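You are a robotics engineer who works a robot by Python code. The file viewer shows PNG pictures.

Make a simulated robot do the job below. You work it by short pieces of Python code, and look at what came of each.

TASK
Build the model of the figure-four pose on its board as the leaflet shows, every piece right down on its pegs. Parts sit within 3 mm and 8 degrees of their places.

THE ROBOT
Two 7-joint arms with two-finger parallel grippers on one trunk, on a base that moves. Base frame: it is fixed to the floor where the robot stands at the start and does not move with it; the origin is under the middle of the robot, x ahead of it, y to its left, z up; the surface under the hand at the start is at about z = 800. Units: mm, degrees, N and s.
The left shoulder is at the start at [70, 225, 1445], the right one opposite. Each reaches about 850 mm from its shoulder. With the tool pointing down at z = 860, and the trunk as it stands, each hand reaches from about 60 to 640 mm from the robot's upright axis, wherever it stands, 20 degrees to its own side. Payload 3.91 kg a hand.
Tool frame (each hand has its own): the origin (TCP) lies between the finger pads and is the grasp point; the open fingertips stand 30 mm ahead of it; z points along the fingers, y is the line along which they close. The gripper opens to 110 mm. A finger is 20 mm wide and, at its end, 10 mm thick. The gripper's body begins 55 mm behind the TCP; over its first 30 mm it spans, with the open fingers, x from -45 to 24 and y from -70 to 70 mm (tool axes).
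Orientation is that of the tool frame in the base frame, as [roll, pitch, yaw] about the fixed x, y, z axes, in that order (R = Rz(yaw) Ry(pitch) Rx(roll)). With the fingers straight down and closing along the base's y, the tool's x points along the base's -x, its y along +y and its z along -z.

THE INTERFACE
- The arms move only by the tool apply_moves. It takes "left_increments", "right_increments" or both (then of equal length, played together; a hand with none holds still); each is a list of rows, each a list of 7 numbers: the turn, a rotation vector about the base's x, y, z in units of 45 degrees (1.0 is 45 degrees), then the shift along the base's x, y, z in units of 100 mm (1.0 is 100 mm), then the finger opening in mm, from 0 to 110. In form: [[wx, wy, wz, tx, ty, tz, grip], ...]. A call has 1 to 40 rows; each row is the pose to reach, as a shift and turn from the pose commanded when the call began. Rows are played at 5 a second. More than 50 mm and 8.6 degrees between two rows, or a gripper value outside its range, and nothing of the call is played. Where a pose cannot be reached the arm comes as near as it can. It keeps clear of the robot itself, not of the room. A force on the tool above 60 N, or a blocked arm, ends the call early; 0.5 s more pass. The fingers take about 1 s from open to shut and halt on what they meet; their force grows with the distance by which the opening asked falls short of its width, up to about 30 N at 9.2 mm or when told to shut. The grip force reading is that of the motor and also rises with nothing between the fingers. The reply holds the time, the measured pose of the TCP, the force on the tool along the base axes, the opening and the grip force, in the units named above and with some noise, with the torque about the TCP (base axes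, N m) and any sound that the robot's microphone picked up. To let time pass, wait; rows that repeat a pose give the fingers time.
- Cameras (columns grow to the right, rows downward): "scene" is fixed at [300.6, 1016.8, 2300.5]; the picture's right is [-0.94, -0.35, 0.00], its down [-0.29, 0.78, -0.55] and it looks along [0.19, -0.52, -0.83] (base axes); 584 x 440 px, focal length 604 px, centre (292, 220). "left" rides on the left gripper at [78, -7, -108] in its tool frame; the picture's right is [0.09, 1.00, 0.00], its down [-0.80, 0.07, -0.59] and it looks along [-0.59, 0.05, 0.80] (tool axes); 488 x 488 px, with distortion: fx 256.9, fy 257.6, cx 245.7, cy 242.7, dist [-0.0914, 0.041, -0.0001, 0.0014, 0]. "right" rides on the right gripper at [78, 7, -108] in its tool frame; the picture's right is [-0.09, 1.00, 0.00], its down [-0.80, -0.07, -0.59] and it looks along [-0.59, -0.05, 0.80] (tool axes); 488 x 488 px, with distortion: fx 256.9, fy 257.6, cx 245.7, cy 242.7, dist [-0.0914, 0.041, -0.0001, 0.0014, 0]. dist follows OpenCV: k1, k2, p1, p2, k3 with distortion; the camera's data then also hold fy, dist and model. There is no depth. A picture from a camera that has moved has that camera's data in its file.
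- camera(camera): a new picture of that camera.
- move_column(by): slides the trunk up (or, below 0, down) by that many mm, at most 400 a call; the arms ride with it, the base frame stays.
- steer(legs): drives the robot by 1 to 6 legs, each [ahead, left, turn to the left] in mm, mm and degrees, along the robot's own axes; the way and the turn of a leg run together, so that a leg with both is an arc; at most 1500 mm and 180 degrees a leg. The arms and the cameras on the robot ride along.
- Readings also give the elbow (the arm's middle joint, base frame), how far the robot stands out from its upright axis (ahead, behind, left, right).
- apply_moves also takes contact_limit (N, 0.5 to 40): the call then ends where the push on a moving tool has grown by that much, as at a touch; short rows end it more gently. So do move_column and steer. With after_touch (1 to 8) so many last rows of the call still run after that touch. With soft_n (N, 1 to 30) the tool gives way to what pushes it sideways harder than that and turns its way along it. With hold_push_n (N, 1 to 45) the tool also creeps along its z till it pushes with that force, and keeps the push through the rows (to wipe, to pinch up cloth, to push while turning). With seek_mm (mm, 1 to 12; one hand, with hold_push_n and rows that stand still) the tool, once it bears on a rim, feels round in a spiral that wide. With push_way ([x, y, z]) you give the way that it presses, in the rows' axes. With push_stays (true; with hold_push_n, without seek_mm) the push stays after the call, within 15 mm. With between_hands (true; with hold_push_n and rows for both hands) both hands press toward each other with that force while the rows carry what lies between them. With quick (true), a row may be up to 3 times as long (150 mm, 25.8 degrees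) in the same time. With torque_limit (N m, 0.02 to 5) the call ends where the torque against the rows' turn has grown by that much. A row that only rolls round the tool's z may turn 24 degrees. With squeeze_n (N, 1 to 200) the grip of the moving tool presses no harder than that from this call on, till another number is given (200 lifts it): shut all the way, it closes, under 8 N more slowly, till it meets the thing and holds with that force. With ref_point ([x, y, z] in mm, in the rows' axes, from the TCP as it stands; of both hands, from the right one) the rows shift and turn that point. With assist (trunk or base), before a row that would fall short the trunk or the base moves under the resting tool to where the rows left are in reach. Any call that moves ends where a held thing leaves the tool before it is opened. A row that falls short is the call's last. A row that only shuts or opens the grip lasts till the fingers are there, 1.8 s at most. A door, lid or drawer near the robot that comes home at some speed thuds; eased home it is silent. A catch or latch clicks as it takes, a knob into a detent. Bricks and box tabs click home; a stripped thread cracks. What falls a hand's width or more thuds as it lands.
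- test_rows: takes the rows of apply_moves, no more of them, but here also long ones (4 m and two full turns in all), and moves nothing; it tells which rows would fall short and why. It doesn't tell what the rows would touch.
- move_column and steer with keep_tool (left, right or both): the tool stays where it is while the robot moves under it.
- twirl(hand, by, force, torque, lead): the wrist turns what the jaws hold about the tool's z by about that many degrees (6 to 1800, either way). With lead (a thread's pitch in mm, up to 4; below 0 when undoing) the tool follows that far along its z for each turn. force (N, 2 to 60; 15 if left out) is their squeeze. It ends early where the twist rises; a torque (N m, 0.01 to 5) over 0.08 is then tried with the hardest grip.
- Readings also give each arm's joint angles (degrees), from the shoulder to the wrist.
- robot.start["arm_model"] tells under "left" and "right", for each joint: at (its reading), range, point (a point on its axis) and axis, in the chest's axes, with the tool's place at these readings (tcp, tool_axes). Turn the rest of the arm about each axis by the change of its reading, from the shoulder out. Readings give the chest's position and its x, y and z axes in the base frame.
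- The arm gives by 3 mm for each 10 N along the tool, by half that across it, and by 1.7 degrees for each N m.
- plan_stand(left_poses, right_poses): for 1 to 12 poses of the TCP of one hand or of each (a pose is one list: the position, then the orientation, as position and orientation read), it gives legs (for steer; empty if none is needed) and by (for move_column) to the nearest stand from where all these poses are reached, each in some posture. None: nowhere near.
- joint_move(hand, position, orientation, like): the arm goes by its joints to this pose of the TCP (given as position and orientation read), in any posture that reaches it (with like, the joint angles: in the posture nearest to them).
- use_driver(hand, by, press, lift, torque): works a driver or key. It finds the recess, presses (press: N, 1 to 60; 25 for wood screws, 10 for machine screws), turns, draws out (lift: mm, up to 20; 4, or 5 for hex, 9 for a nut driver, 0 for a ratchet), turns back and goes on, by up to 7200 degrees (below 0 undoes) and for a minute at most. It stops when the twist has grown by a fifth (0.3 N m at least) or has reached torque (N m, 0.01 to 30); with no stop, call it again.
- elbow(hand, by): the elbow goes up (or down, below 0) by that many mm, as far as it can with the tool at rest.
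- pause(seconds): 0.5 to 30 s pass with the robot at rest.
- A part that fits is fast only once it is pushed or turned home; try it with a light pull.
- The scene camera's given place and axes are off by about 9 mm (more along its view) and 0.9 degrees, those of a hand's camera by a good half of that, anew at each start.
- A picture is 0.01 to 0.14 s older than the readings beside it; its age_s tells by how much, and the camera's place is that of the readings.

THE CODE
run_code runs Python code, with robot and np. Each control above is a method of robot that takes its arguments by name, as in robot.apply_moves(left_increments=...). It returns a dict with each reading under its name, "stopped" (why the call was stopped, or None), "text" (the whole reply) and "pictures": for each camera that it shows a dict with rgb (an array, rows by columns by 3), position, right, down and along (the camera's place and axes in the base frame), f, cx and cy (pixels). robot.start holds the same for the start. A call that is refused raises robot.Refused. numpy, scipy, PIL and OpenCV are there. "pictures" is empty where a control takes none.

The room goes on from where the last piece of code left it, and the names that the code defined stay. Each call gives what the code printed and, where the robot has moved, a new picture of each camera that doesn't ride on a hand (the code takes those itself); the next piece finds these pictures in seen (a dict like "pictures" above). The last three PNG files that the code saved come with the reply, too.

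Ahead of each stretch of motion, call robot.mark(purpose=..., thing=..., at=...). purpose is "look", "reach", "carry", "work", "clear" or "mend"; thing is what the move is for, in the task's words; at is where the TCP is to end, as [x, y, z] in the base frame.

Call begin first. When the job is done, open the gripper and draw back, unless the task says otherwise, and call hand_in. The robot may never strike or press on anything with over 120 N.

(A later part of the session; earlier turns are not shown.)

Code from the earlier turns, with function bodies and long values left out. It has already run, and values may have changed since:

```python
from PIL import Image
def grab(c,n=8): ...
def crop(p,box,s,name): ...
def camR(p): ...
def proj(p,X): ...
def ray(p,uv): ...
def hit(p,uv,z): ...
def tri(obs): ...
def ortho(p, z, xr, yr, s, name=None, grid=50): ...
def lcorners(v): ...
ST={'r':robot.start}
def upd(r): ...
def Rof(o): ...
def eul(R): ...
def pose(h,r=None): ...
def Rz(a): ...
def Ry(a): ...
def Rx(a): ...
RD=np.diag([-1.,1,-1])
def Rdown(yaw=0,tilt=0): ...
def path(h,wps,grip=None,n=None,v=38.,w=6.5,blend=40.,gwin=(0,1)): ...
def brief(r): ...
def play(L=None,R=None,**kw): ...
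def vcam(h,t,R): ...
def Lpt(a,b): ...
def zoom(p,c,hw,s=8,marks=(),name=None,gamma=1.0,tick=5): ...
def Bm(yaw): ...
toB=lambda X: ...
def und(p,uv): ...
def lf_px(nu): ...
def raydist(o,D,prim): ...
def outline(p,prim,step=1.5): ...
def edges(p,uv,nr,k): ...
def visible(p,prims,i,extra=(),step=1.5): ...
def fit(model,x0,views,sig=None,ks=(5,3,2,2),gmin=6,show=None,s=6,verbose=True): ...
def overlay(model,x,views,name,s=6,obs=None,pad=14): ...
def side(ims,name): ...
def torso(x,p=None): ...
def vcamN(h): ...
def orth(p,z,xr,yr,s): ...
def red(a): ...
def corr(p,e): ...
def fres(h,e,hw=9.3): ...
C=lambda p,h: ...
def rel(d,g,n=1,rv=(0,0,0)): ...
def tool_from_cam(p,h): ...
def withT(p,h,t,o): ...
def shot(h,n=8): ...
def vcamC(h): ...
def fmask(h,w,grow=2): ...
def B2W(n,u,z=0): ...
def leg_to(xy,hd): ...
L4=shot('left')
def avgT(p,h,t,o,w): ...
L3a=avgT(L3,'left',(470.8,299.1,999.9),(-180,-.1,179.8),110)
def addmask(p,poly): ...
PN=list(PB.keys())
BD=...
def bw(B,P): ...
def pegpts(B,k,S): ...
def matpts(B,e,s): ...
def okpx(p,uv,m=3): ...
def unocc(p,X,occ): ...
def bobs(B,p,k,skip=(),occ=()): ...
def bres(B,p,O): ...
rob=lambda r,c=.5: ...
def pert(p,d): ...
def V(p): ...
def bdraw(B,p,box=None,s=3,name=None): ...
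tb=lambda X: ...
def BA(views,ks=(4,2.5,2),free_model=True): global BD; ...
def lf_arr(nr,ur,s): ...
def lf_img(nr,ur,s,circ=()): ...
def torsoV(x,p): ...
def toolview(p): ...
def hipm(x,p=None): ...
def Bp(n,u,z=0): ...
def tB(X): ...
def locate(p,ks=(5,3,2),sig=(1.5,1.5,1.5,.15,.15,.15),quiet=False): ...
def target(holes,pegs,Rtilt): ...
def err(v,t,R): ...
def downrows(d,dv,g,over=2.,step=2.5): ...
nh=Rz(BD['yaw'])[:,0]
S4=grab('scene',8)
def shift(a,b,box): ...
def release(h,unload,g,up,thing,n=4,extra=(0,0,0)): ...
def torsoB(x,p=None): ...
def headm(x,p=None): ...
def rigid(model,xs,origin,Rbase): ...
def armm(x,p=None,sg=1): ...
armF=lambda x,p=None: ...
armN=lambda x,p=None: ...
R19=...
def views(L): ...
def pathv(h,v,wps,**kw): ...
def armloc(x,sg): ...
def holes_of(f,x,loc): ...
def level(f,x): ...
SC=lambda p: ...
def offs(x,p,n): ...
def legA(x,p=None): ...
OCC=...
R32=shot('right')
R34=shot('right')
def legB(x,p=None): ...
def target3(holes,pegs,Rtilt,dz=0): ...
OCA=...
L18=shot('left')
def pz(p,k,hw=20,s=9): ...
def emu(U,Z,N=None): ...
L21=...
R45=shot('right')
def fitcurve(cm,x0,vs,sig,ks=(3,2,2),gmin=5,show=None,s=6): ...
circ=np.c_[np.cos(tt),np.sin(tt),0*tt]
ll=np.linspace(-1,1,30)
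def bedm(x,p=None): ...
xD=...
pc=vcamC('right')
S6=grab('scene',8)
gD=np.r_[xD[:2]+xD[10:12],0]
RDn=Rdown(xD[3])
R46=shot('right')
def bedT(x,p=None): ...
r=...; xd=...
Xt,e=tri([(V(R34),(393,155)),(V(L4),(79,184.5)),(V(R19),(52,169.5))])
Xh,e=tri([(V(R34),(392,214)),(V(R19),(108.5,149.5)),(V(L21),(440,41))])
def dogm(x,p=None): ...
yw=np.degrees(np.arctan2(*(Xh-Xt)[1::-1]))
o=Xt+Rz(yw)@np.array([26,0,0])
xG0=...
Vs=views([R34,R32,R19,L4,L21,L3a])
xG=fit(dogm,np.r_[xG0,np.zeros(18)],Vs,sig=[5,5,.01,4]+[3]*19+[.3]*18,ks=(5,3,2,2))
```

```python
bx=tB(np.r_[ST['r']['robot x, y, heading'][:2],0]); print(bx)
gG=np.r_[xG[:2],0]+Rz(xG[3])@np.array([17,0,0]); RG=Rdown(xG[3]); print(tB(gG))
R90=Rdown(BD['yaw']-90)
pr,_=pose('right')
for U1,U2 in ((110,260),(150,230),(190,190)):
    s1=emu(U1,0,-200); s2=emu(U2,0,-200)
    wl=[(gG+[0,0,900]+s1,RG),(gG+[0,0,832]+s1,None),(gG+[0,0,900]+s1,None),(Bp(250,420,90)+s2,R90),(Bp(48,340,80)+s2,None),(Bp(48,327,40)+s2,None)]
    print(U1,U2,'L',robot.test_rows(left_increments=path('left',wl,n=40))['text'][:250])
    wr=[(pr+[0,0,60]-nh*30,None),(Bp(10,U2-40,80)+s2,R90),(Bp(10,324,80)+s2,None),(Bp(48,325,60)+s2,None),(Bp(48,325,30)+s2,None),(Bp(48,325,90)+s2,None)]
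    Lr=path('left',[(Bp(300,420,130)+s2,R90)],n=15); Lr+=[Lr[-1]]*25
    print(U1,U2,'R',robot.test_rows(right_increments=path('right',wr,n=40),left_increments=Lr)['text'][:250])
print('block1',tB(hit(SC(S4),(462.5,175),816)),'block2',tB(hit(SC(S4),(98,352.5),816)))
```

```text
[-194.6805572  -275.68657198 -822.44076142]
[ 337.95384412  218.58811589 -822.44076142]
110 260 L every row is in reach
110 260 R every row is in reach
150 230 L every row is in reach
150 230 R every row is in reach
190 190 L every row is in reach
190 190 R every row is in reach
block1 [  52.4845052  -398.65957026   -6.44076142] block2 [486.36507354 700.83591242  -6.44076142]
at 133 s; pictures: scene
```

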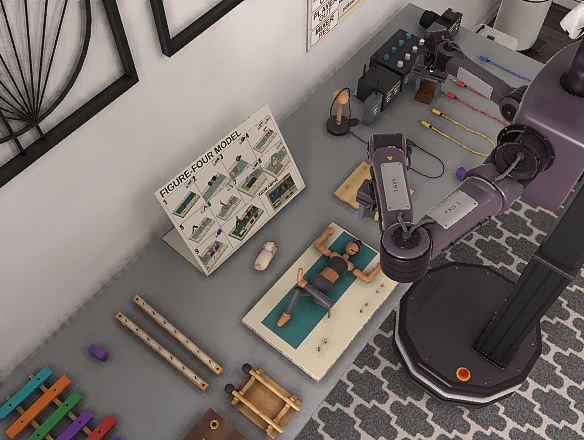

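```python
s2=emu(192,0,-200)
Rr=path('right',[(pr+[0,0,55]-nh*12,None),(Bp(10,130,85)+s2,R90)],grip=0,blend=25)
Lr=path('left',[(gG+[0,0,950]+s2,RG)],grip=64,n=len(Rr))
t=robot.test_rows(left_increments=Lr,right_increments=Rr)['text']; print(t,len(Rr))
if 'every row' in t:
    robot.mark(purpose='carry',thing='brown cushion',at=[float(x) for x in Bp(48.3,325,32)])
    r=play(Lr,Rr); R48=shot('right')
    if r['right_gripper_width']>50 and r['stopped'] is None:
        lg=leg_to(Bp(-200,192),BD['yaw']); print(lg)
        r=upd(robot.steer(legs=[lg])); brief(r)
        R49=shot('right'); L22=shot('left'); zoom(R49,(244,150),(244,150),2.5,name='a.png',tick=10); zoom(L22,(244,150),(244,150),2.5,name='b.png',tick=10)
        print(tB(np.r_[r['robot x, y, heading'][:2],0]))
zoom(R48,(244,150),(244,150),2.5,name='c.png',tick=10)
```

```text
every row is in reach 15
left [540.5, -193.7, 949.3] [-179.9, 0.2, 84.8] F [0.4, 0.4, 0.9] T [0.01, -0.03, -0.01] w 64.7 0.0 q [90.0, 6.9, -111.6, 67.3, -69.7, 8.0, 74.6]
right [203.1, -175.0, 908.0] [179.7, 0.1, 71.8] F [0.7, -0.9, -0.5] T [-0.02, 0.03, 0.01] w 55.0 22.3 q [-7.6, 31.5, -63.3, 131.9, 31.7, -101.8, 126.4]
t 137.7 base [20.1, -51.2, -17.9] chest [23.5, -53.6, 1316.1] stopped: None
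  | left joints allow a turn about the tool's z of: [270.0, -100.0]
  | right joints allow a turn about the tool's z of: [50.0, -110.0]
shot right [ 203.3 -175.3  908.4] [1.797e+02 7.000e-02 7.175e+01] diff [ 0.5 -0.6  0.7]
[-4.003250470880189, 467.70030744281655, -0.3224871758490089]
left [683.6, 245.5, 948.9] [180.0, 0.2, 83.9] F [-0.4, 1.4, 0.0] T [0.0, 0.02, -0.04] w 64.7 0.1 q [90.0, 6.9, -111.6, 67.2, -69.7, 8.1, 74.5]
right [346.6, 269.7, 907.2] [179.7, 0.4, 70.9] F [0.5, -0.2, 0.9] T [0.01, 0.01, 0.04] w 55.0 22.3 q [-7.6, 31.6, -63.3, 131.9, 31.7, -101.7, 126.3]
t 140.4 base [162.8, 392.4, -19.0] chest [169.0, 395.3, 1316.8] stopped: None
shot right [346.6 269.  907.9] [179.67   0.33  70.9 ] diff [-0.1 -1.4  1.3]
shot left [683.1 246.1 949. ] [-179.96    0.27   83.86] diff [-1.1  1.2  0.2]
[-197.85419982  190.29001326 -822.44076142]
at 140 s; pictures: scene, a.png, b.png, c.png
```

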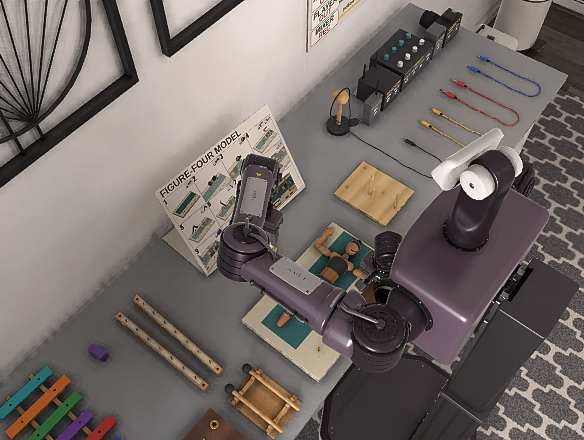

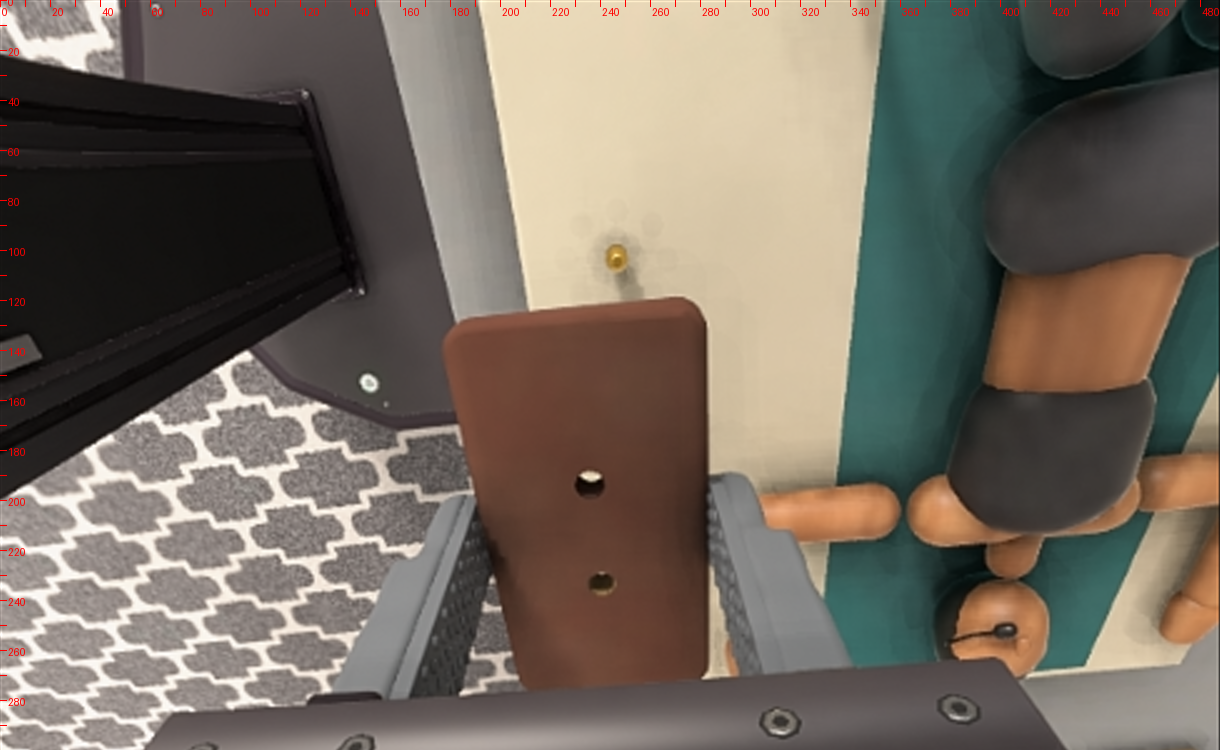

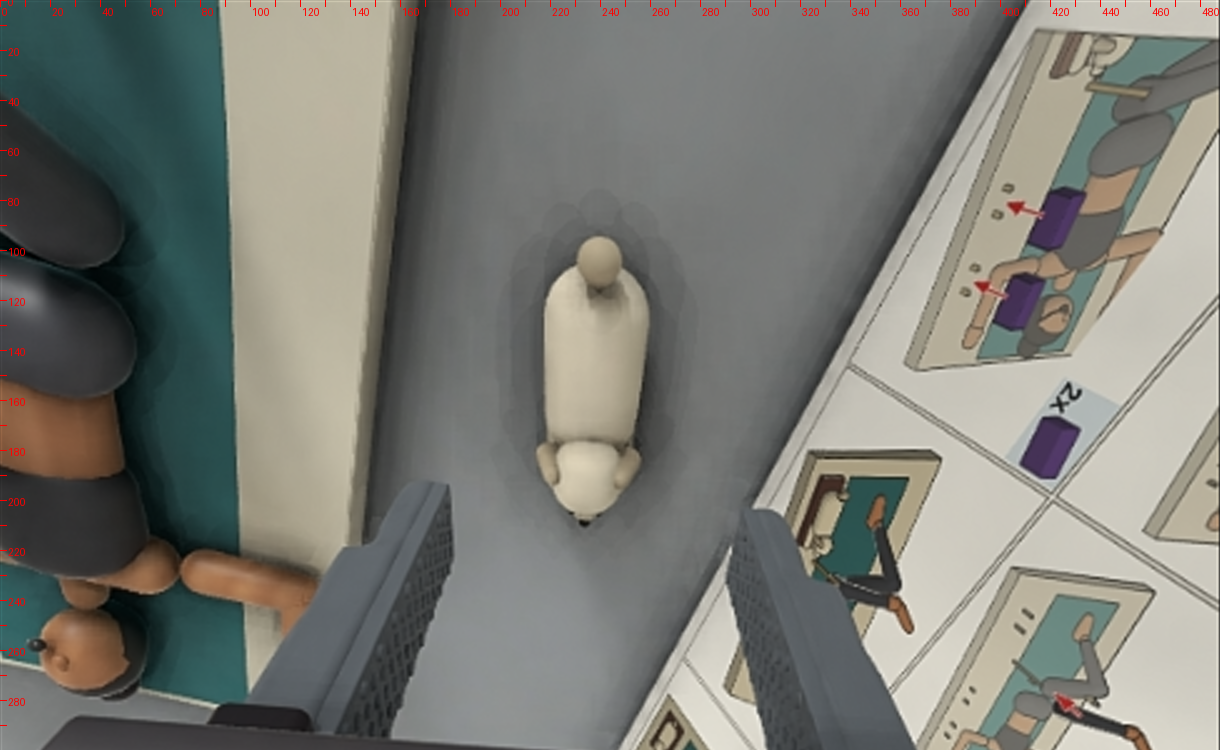

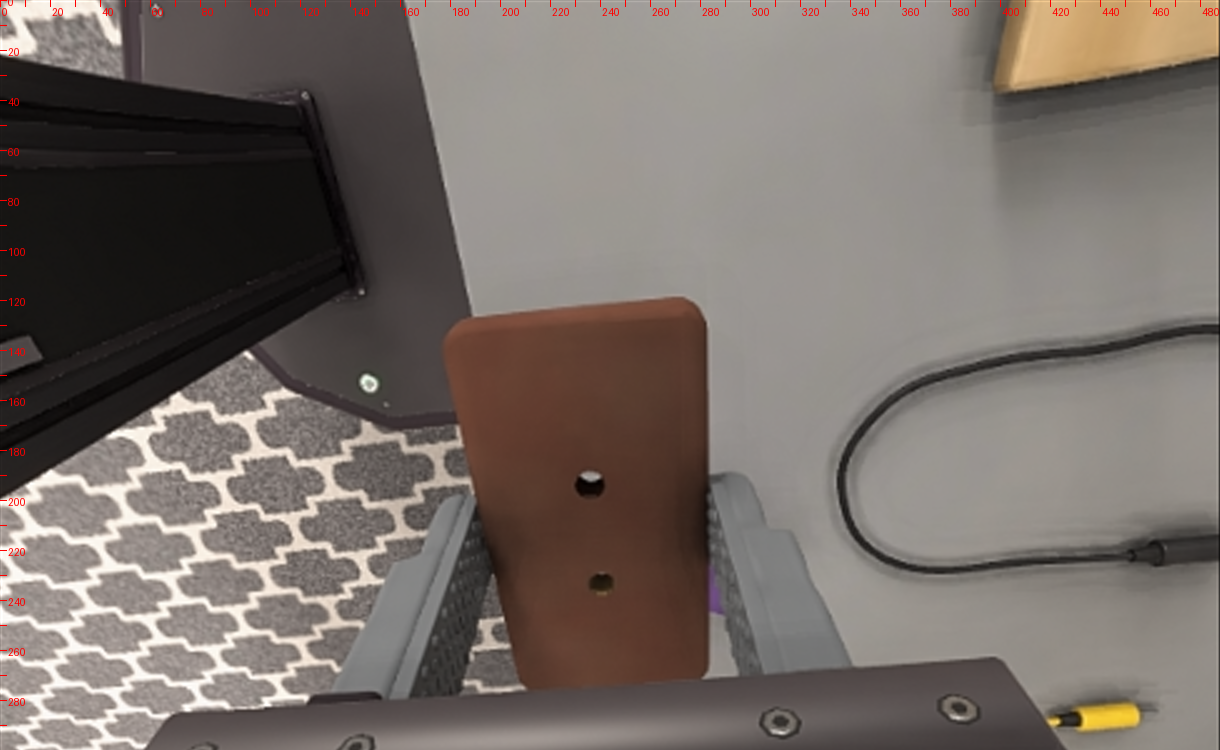

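```python
import inspect
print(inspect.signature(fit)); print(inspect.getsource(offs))
overlay(dogm,xG,[V(L22)],'a.png',s=8)
Image.fromarray(L22['rgb']).resize((976,976),Image.LANCZOS).save('b.png')
sc=grab('scene',4); Image.fromarray(sc['rgb']).resize((1168,880),Image.LANCZOS).save('c.png')
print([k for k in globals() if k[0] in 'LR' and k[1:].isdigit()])
```

```text
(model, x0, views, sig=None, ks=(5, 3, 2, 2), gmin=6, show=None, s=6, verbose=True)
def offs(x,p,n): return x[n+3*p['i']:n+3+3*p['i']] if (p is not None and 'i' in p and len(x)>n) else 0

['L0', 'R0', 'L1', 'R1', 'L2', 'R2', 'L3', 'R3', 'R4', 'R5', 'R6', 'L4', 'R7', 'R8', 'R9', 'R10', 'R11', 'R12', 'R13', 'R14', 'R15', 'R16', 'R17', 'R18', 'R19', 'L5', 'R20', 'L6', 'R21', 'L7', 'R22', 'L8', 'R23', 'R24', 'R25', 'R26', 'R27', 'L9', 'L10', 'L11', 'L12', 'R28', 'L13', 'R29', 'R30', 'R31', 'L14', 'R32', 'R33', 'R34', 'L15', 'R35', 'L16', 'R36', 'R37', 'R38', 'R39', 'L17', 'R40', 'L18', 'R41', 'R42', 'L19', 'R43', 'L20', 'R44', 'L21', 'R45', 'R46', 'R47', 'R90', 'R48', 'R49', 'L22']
at 140 s; pictures: a.png, b.png, c.png
```

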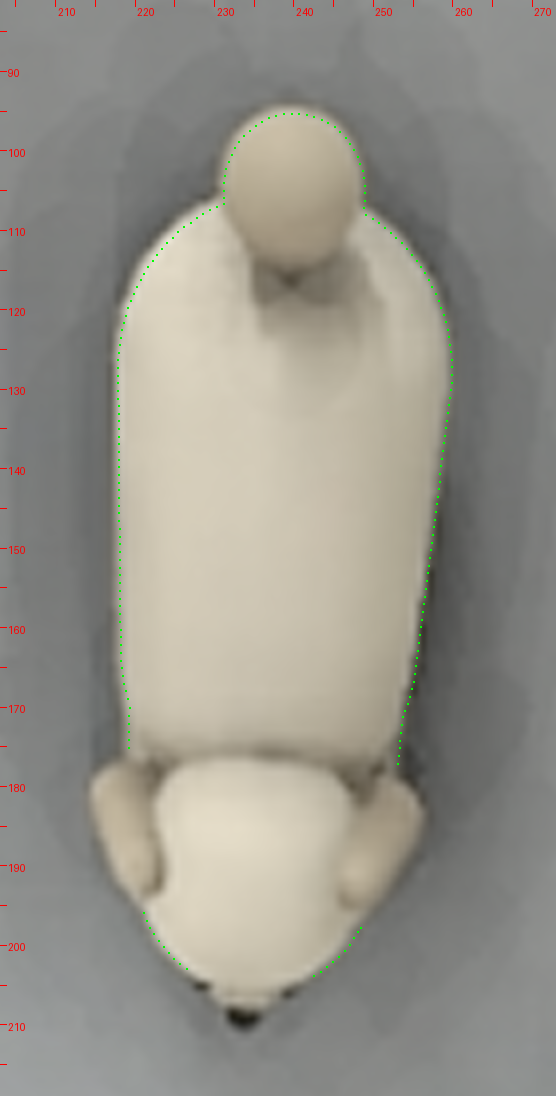

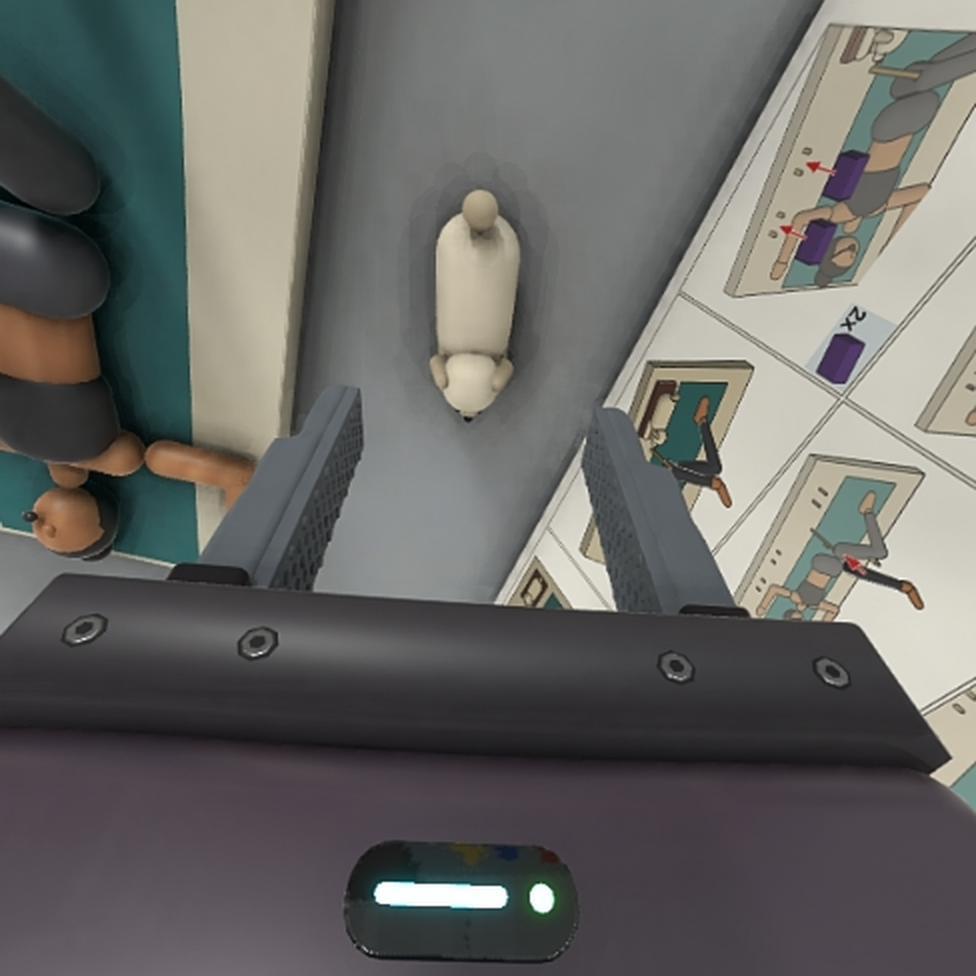

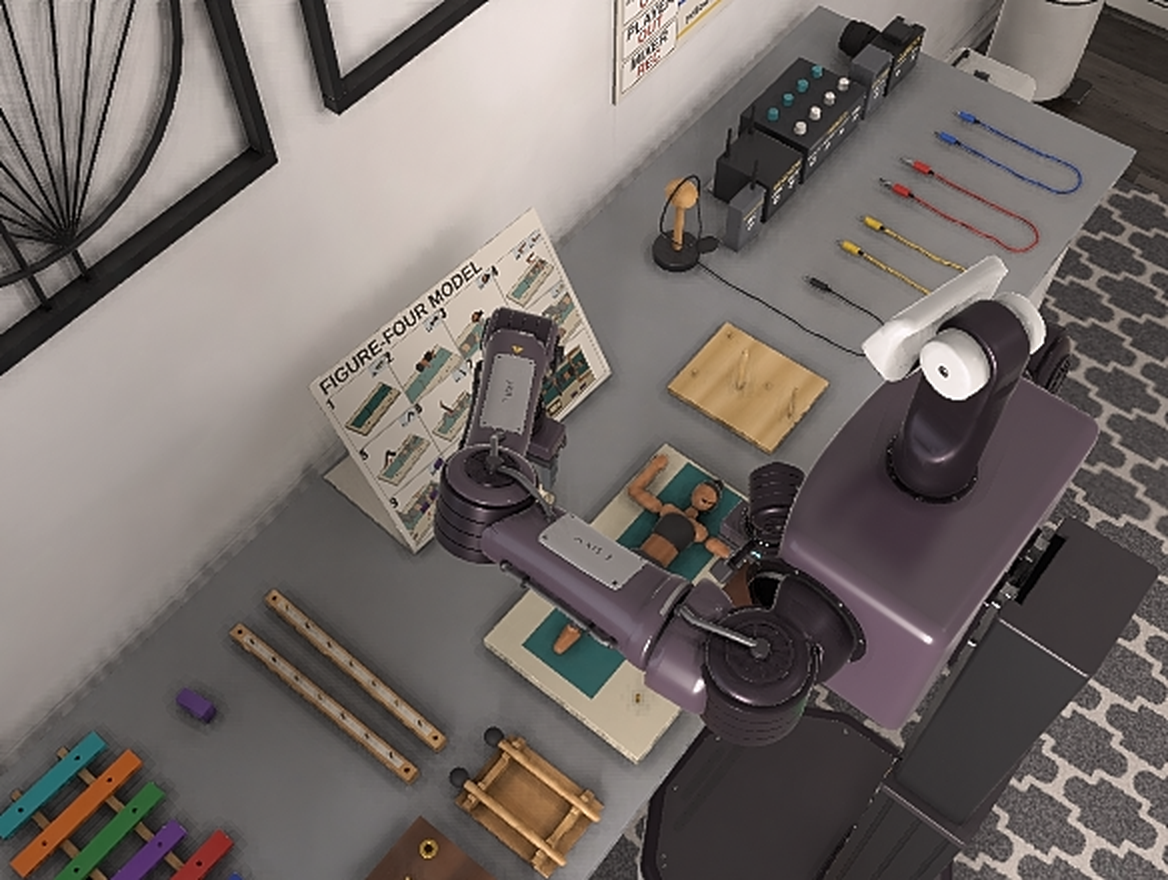

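```python
v22=V(L22); v22.pop('i',None)
sig=np.r_[3,3,.01,3,np.full(19,.01)]
xG2=fit(dogm,xG[:23],[v22],sig=sig,show='a.png',s=8)
print(xG2[:4], tB(xG2[:3]))
gG=np.array([xG2[0],xG2[1],0])+Rz(xG2[3])@np.array([17,0,0]); RG=Rdown(xG2[3])
print(gG, tB(gG), eul(RG), L22['t'], eul(L22['R']))
# clearance to the leaflet: its plane
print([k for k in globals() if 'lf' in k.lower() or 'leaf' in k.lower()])
wpsL=[(np.r_[gG[:2],880],RG),(np.r_[gG[:2],832.6],RG)]
rowsL=pathv('left',V(L22),wpsL,grip=58,v=30)
print(np.round(rowsL,3))
print(robot.test_rows(left_increments=rowsL)['text'][:600])
```

```text
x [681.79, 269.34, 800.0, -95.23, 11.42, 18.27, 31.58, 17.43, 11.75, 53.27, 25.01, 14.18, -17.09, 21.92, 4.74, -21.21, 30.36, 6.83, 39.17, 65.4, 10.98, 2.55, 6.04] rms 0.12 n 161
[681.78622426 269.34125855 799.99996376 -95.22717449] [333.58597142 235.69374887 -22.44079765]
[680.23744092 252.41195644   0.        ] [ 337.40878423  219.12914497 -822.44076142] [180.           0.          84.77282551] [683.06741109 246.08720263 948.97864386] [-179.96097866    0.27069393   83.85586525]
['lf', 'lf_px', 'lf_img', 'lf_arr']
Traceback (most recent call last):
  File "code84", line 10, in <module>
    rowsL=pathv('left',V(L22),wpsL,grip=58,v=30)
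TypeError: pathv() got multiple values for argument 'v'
at 140 s; pictures: a.png
```

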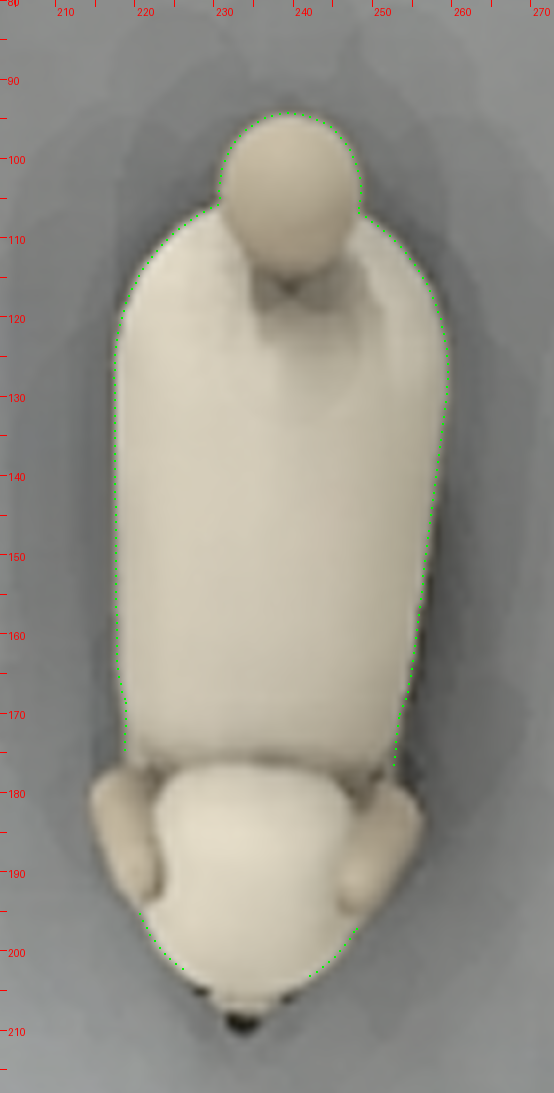

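```python
rowsL=pathv('left',V(L22),wpsL,grip=56,n=7)
print(np.round(rowsL,3))
tr=robot.test_rows(left_increments=rowsL)['text']; print(tr[:400])
```

```text
[[ 0.0000e+00 -0.0000e+00  2.0000e-03 -2.0000e-03  5.0000e-03 -5.8000e-02
   6.2857e+01]
 [ 2.0000e-03 -0.0000e+00  7.0000e-03 -1.0000e-02  2.1000e-02 -2.3200e-01
   6.1714e+01]
 [ 4.0000e-03 -1.0000e-03  1.4000e-02 -1.8000e-02  4.0000e-02 -4.6500e-01
   6.0571e+01]
 [ 6.0000e-03 -1.0000e-03  2.0000e-02 -2.4000e-02  5.3000e-02 -6.9700e-01
   5.9429e+01]
 [ 6.0000e-03 -1.0000e-03  2.0000e-02 -2.8000e-02  6.3000e-02 -9.3000e-01
   5.8286e+01]
 [ 6.0000e-03 -1.0000e-03  2.0000e-02 -2.8000e-02  6.3000e-02 -1.1050e+00
   5.7143e+01]
 [ 6.0000e-03 -1.0000e-03  2.0000e-02 -2.8000e-02  6.3000e-02 -1.1640e+00
   5.6000e+01]]
every row is in reach
at 140 s; pictures: scene
```

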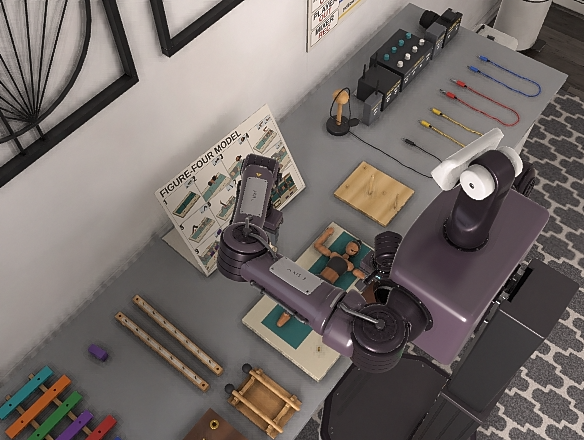

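```python
robot.mark(purpose='reach',thing='dog',at=[float(gG[0]),float(gG[1]),832.6])
play(rowsL,None)
L23=shot('left')
v=V(L23); v.pop('i',None)
xG3=fit(dogm,xG2,[v],sig=np.r_[3,3,.5,3,np.full(19,.01)],show='a.png',s=4)
print('dog in tool',(xG3[:3]-v['t'])@v['R'], 'yaw',xG3[3],eul(v['R']))
```

```text
left [678.7, 249.3, 831.8] [180.0, -0.5, 84.7] F [0.1, 0.1, -0.6] T [0.01, 0.02, 0.01] w 55.5 0.0 q [76.5, 1.1, -116.9, 52.2, -60.5, 4.8, 69.2]
right [345.7, 266.2, 907.2] [179.8, 0.0, 70.9] F [-0.3, -0.6, -0.9] T [0.01, 0.0, -0.01] w 55.0 21.9 q [-7.6, 31.6, -63.3, 131.9, 31.7, -101.7, 126.4]
t 142.2 base [162.8, 392.4, -19.0] chest [166.6, 390.2, 1315.6] stopped: None
  | left joints allow a turn about the tool's z of: [260.0, -220.0]
shot left [678.3 249.  831.9] [-179.99   -0.41   84.67] diff [-0.8 -0.5  0.3]
x [681.57, 268.39, 799.85, -95.16, 11.42, 18.28, 31.58, 17.43, 11.75, 53.27, 25.01, 14.18, -17.09, 21.92, 4.74, -21.21, 30.36, 6.83, 39.17, 65.4, 10.98, 2.55, 6.04] rms 0.21 n 207
dog in tool [19.33816162  1.46632237 32.22141913] yaw -95.16006635004936 [-179.99196689   -0.4089855    84.66580157]
at 142 s; pictures: scene, a.png
```

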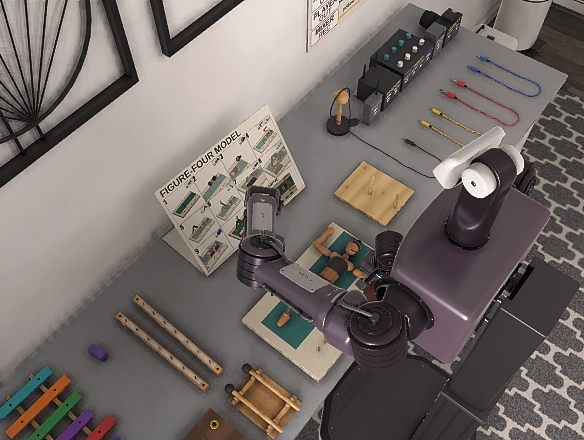

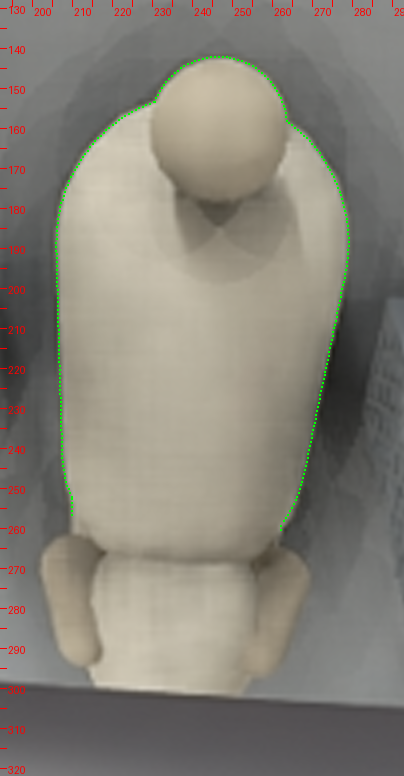

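```python
d=v['R']@np.array([0,1.4,0]); d[2]=0.3
play(rel(d,0,1)+rel(d,0,1),None,squeeze_n=24)
L24=shot('left')
v=V(L24); v.pop('i',None)
xG4=fit(dogm,xG3,[v],sig=np.r_[3,3,.5,3,np.full(19,.01)],show='a.png',s=4)
print('dog in tool',(xG4[:3]-v['t'])@v['R'], 'yaw',xG4[3],eul(v['R']))
```

```text
left [680.7, 250.2, 834.7] [-180.0, -0.3, 84.7] F [1.0, 0.2, 1.3] T [0.0, 0.0, -0.02] w 34.5 22.0 q [76.7, 1.3, -116.8, 52.2, -60.5, 4.9, 69.1]
right [345.7, 266.3, 907.2] [179.8, 0.0, 70.9] F [0.4, 0.3, -0.6] T [0.02, 0.0, 0.0] w 55.0 21.4 q [-7.6, 31.5, -63.3, 131.9, 31.7, -101.7, 126.4]
t 143.6 base [162.8, 392.4, -19.0] chest [166.6, 390.3, 1315.6] stopped: None
  | left joints allow a turn about the tool's z of: [260.0, -220.0]
shot left [679.7 249.9 834.7] [179.94  -0.24  84.67] diff [-2.  -0.7  0.1]
x [681.42, 268.48, 800.46, -95.35, 11.42, 18.28, 31.58, 17.43, 11.75, 53.27, 25.01, 14.18, -17.09, 21.92, 4.74, -21.21, 30.36, 6.83, 39.17, 65.4, 10.98, 2.55, 6.04] rms 0.29 n 135
dog in tool [18.55910988 -0.07734592 34.35532421] yaw -95.35357063812356 [179.93779291  -0.23943816  84.66972188]
at 144 s; pictures: scene, a.png
```

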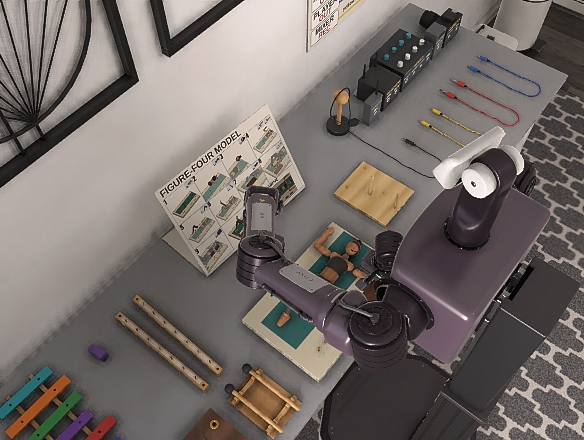

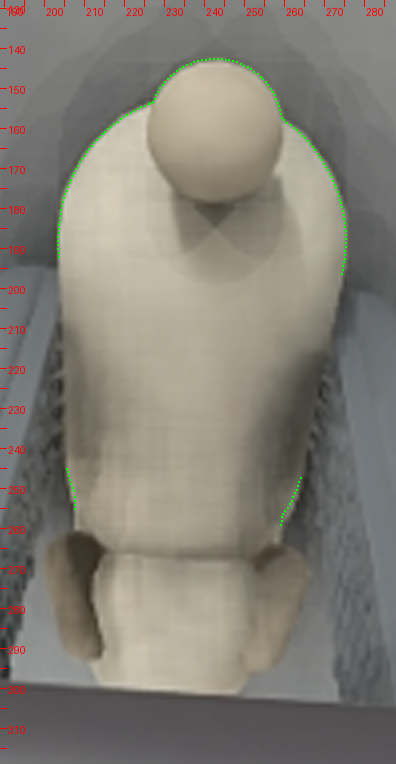

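```python
R50=shot('right')
xd=fitcurve(bedT,xd,[toolview(R50)],[2,2,1,2],show='a.png')
hC=[xd[:3]+(RD@Rz(xd[3]))@np.array([s*14.1,0,0])+[0,0,8] for s in(1,-1)]
print(hC)
tC,RC=target(hC,['d1','d2'],R90)
print(tB(tC),eul(RC),eul(R90))
rowsR=path('right',[(Bp(12,270,82),RC),(Bp(40,318,72),RC),(tC+[0,0,30],RC)],v=30)
pL,_=pose('left')
rowsL=path('left',[(pL+[0,0,60],None),(Bp(320,300,100),R90),(Bp(280,440,105),R90)],v=34)
print(len(rowsL),len(rowsR))
n=max(len(rowsL),len(rowsR))
rowsR=path('right',[(Bp(12,270,82),RC),(Bp(40,318,72),RC),(tC+[0,0,30],RC)],n=n)
rowsL=path('left',[(pL+[0,0,60],None),(Bp(320,300,100),R90),(Bp(280,440,105),R90)],n=n)
print(robot.test_rows(left_increments=rowsL,right_increments=rowsR)['text'][:500])
print(np.array([tB(pose('right')[0]+np.array(r[3:6])*100) for r in rowsR]).round(1))
print(np.array([tB(pose('left')[0]+np.array(r[3:6])*100) for r in rowsL]).round(1))
```

```text
shot right [345.3 265.9 908. ] [1.7977e+02 5.0000e-02 7.0890e+01] diff [-0.7 -0.7  1.6]
x [-1.44, -0.16, 24.19, -0.04] rms 0.34 n 92
[array([-15.54369488,  -0.16940201,  32.19223957]), array([12.65629902, -0.15084987, 32.19223957])]
[ 48.49255643 325.31364108  32.19223957] [180.           0.          71.88061096] [-180.            0.           71.77751282]
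11 10
every row is in reach
[[ 15.2 133.6  84.6]
 [ 14.8 151.4  84.3]
 [ 14.2 175.2  83.8]
 [ 13.7 198.9  83.4]
 [ 13.1 222.6  82.9]
 [ 13.9 246.   82.1]
 [ 17.8 268.4  80.2]
 [ 25.2 289.6  77. ]
 [ 35.8 309.4  72.1]
 [ 45.1 322.4  66.1]
 [ 48.5 325.3  62.2]]
[[338.5 217.2  20.5]
 [338.4 217.7  44.6]
 [335.6 230.3  68. ]
 [330.5 252.9  84. ]
 [323.5 283.3  93.3]
 [315.7 314.2  99.1]
 [307.  345.5 101.6]
 [298.  377.  102.8]
 [289.  408.5 103.9]
 [282.2 432.1 104.7]
 [280.  440.  105. ]]
at 144 s; pictures: scene, a.png
```

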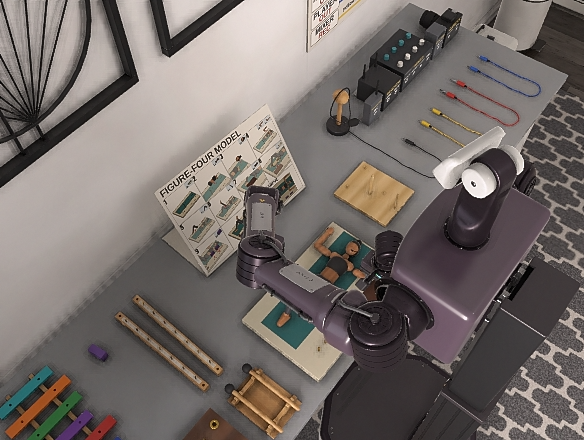

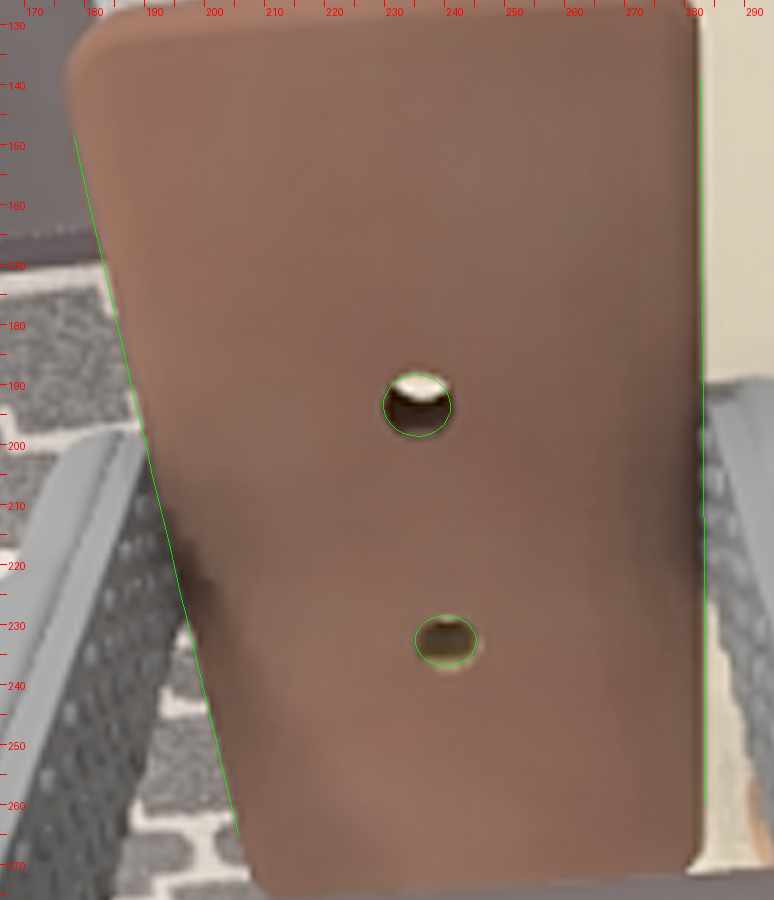

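```python
robot.mark(purpose='carry',thing='cushion',at=[float(x) for x in tC+[0,0,30]])
play(rowsL,rowsR)
R51=shot('right'); L25=shot('left')
Image.fromarray(np.hstack([L25['rgb'],R51['rgb']])).resize((1952,976),Image.LANCZOS).save('b.png')
xd=fitcurve(bedT,xd,[toolview(R51)],[2,2,1,2])
```

```text
left [696.5, 479.8, 926.0] [-180.0, 0.3, 71.9] F [-1.0, 0.5, -0.5] T [0.0, -0.02, 0.01] w 34.4 22.0 q [95.4, 45.9, -121.9, 95.9, -61.6, 1.0, 50.1]
right [437.6, 443.5, 884.5] [-180.0, 0.1, 72.1] F [0.1, 0.0, 0.6] T [-0.02, -0.01, -0.03] w 55.0 22.2 q [6.7, -3.1, -72.6, 96.7, 24.7, -102.8, 137.6]
t 146.9 base [162.8, 392.4, -19.0] chest [167.9, 393.8, 1317.7] stopped: None
  | left joints allow a turn about the tool's z of: [230.0, -130.0]
  | right joints allow a turn about the tool's z of: [60.0, -110.0]
shot right [438.2 443.4 884.7] [1.7998e+02 1.3000e-01 7.2060e+01] diff [ 1.2 -0.3  0.4]
shot left [696.  479.9 926. ] [-179.97    0.26   71.95] diff [-1.1  0.2 -0. ]
x [-1.65, -0.16, 24.41, -0.01] rms 0.36 n 90
at 147 s; pictures: scene, b.png
```

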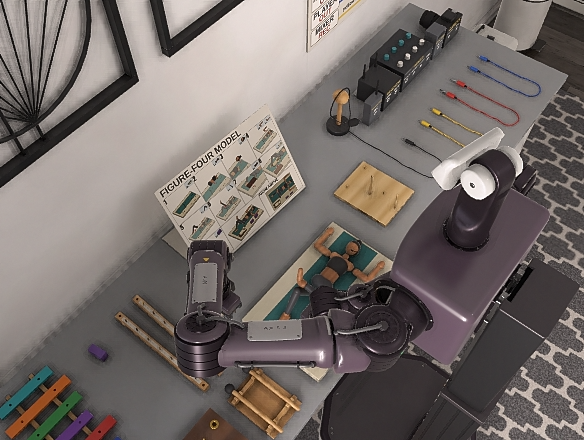

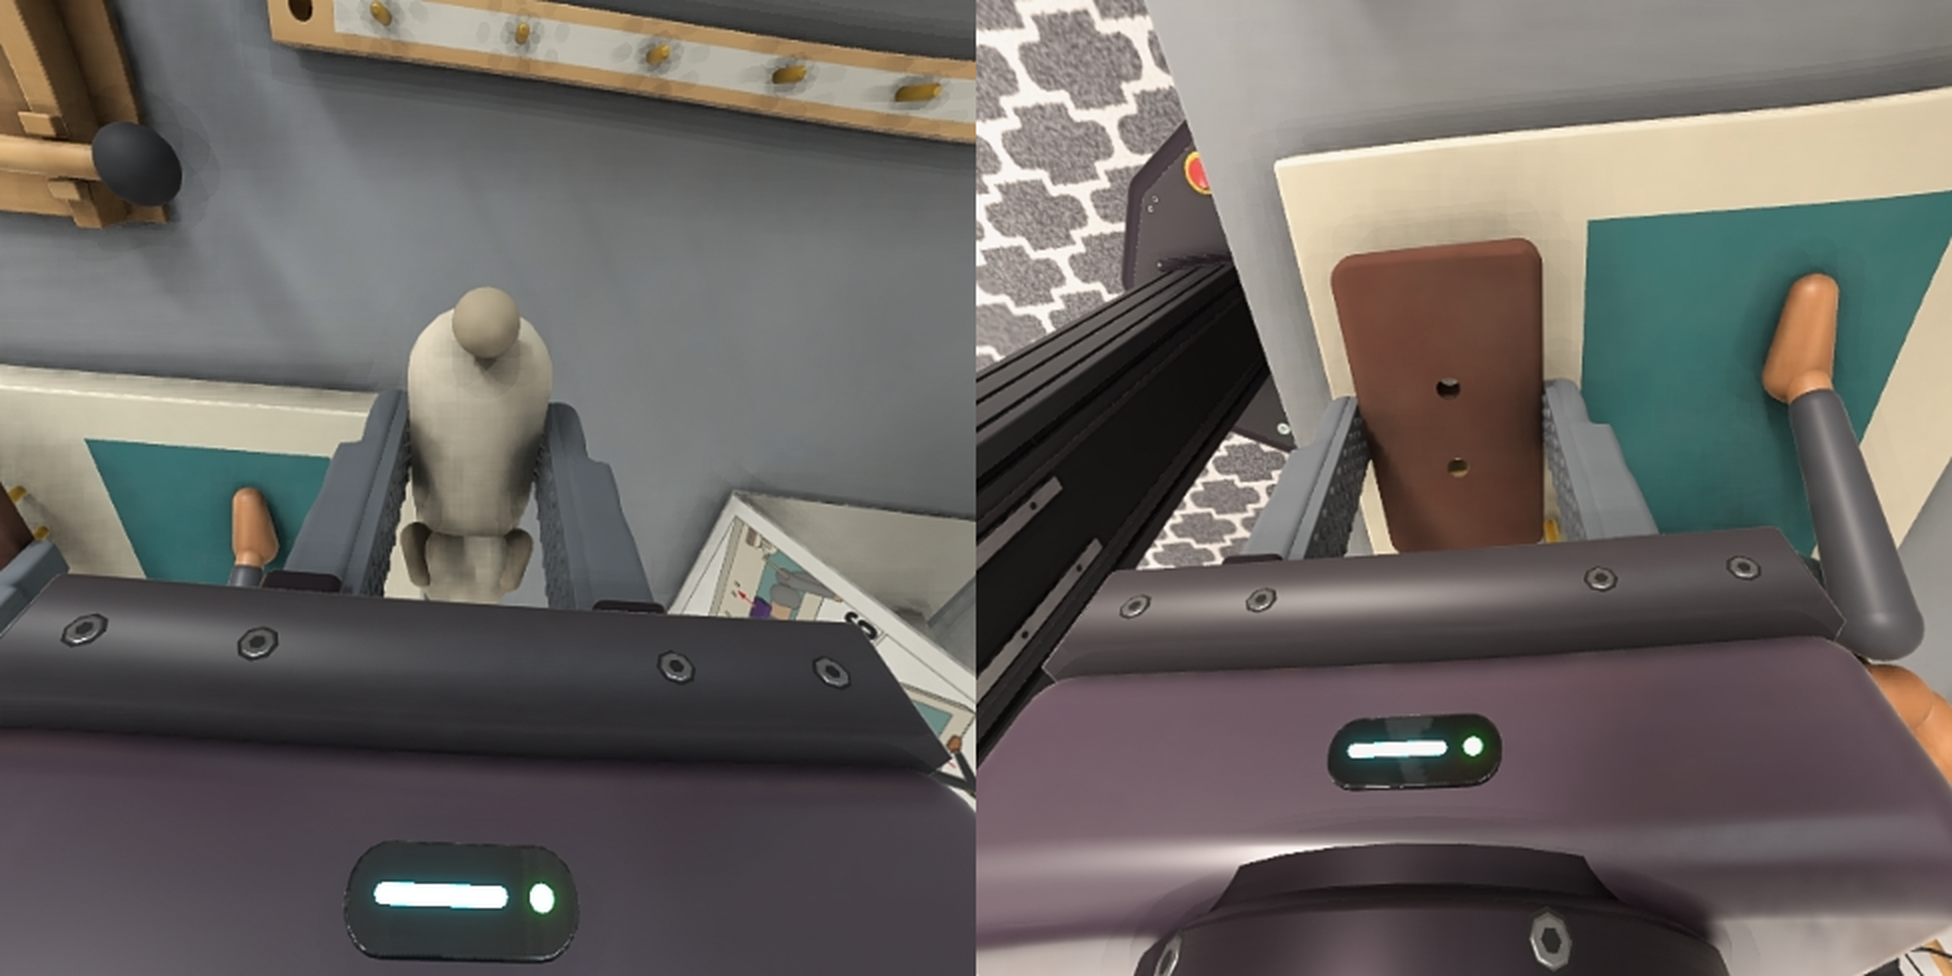

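```python
print(BD.keys(), BD.get('mat'))
v=V(R51)
cus=[(v['t']+v['R']@np.array([-45,y,28.]),10,v['t']+v['R']@np.array([45,y,28.]),10) for y in(-22,-8,8,22)]
R51['occ']=OCC+OCA+cus; R51['skip']=tuple(PN)
v=locate(R51)
d,dv=err(v,tC,RC)
im=bdraw(BD,v,box=((244,150),(244,150)),s=3.5,name='a.png')
im=zoom(v,(240,215),(35,35),12,marks=[proj(v,Bp(*BD['peg'][k][:2],z)) for k in('d1','d2') for z in(20.5,)],gamma=.7,name='b.png')
L25['occ']=OCC+OCA; L25['skip']=tuple(PN)
zoom(L25,(30,260),(30,45),10,marks=[proj(V(L25),Bp(*BD['peg'][k][:2],z)) for k in('d1','d2') for z in(0,20.5,)],gamma=.7,name='c.png')
```

```text
dict_keys(['o', 'yaw', 'mat', 'peg', 'r', 'hh', 'rt']) [ 95.43391909 214.99178072   4.20125115 373.61964246]
locate d [ 1.17  0.52  0.76 -0.02 -0.05 -0.06] sd [0.19 0.25 0.55 0.14 0.14 0.09] mad 0.09 [0, 1, 3]
to go (world) [ -0.33  -0.28 -30.84] board [ -0.22  -0.37 -30.84] turn [ 0.15  0.02 -0.13]
at 147 s; pictures: a.png, b.png, c.png
```

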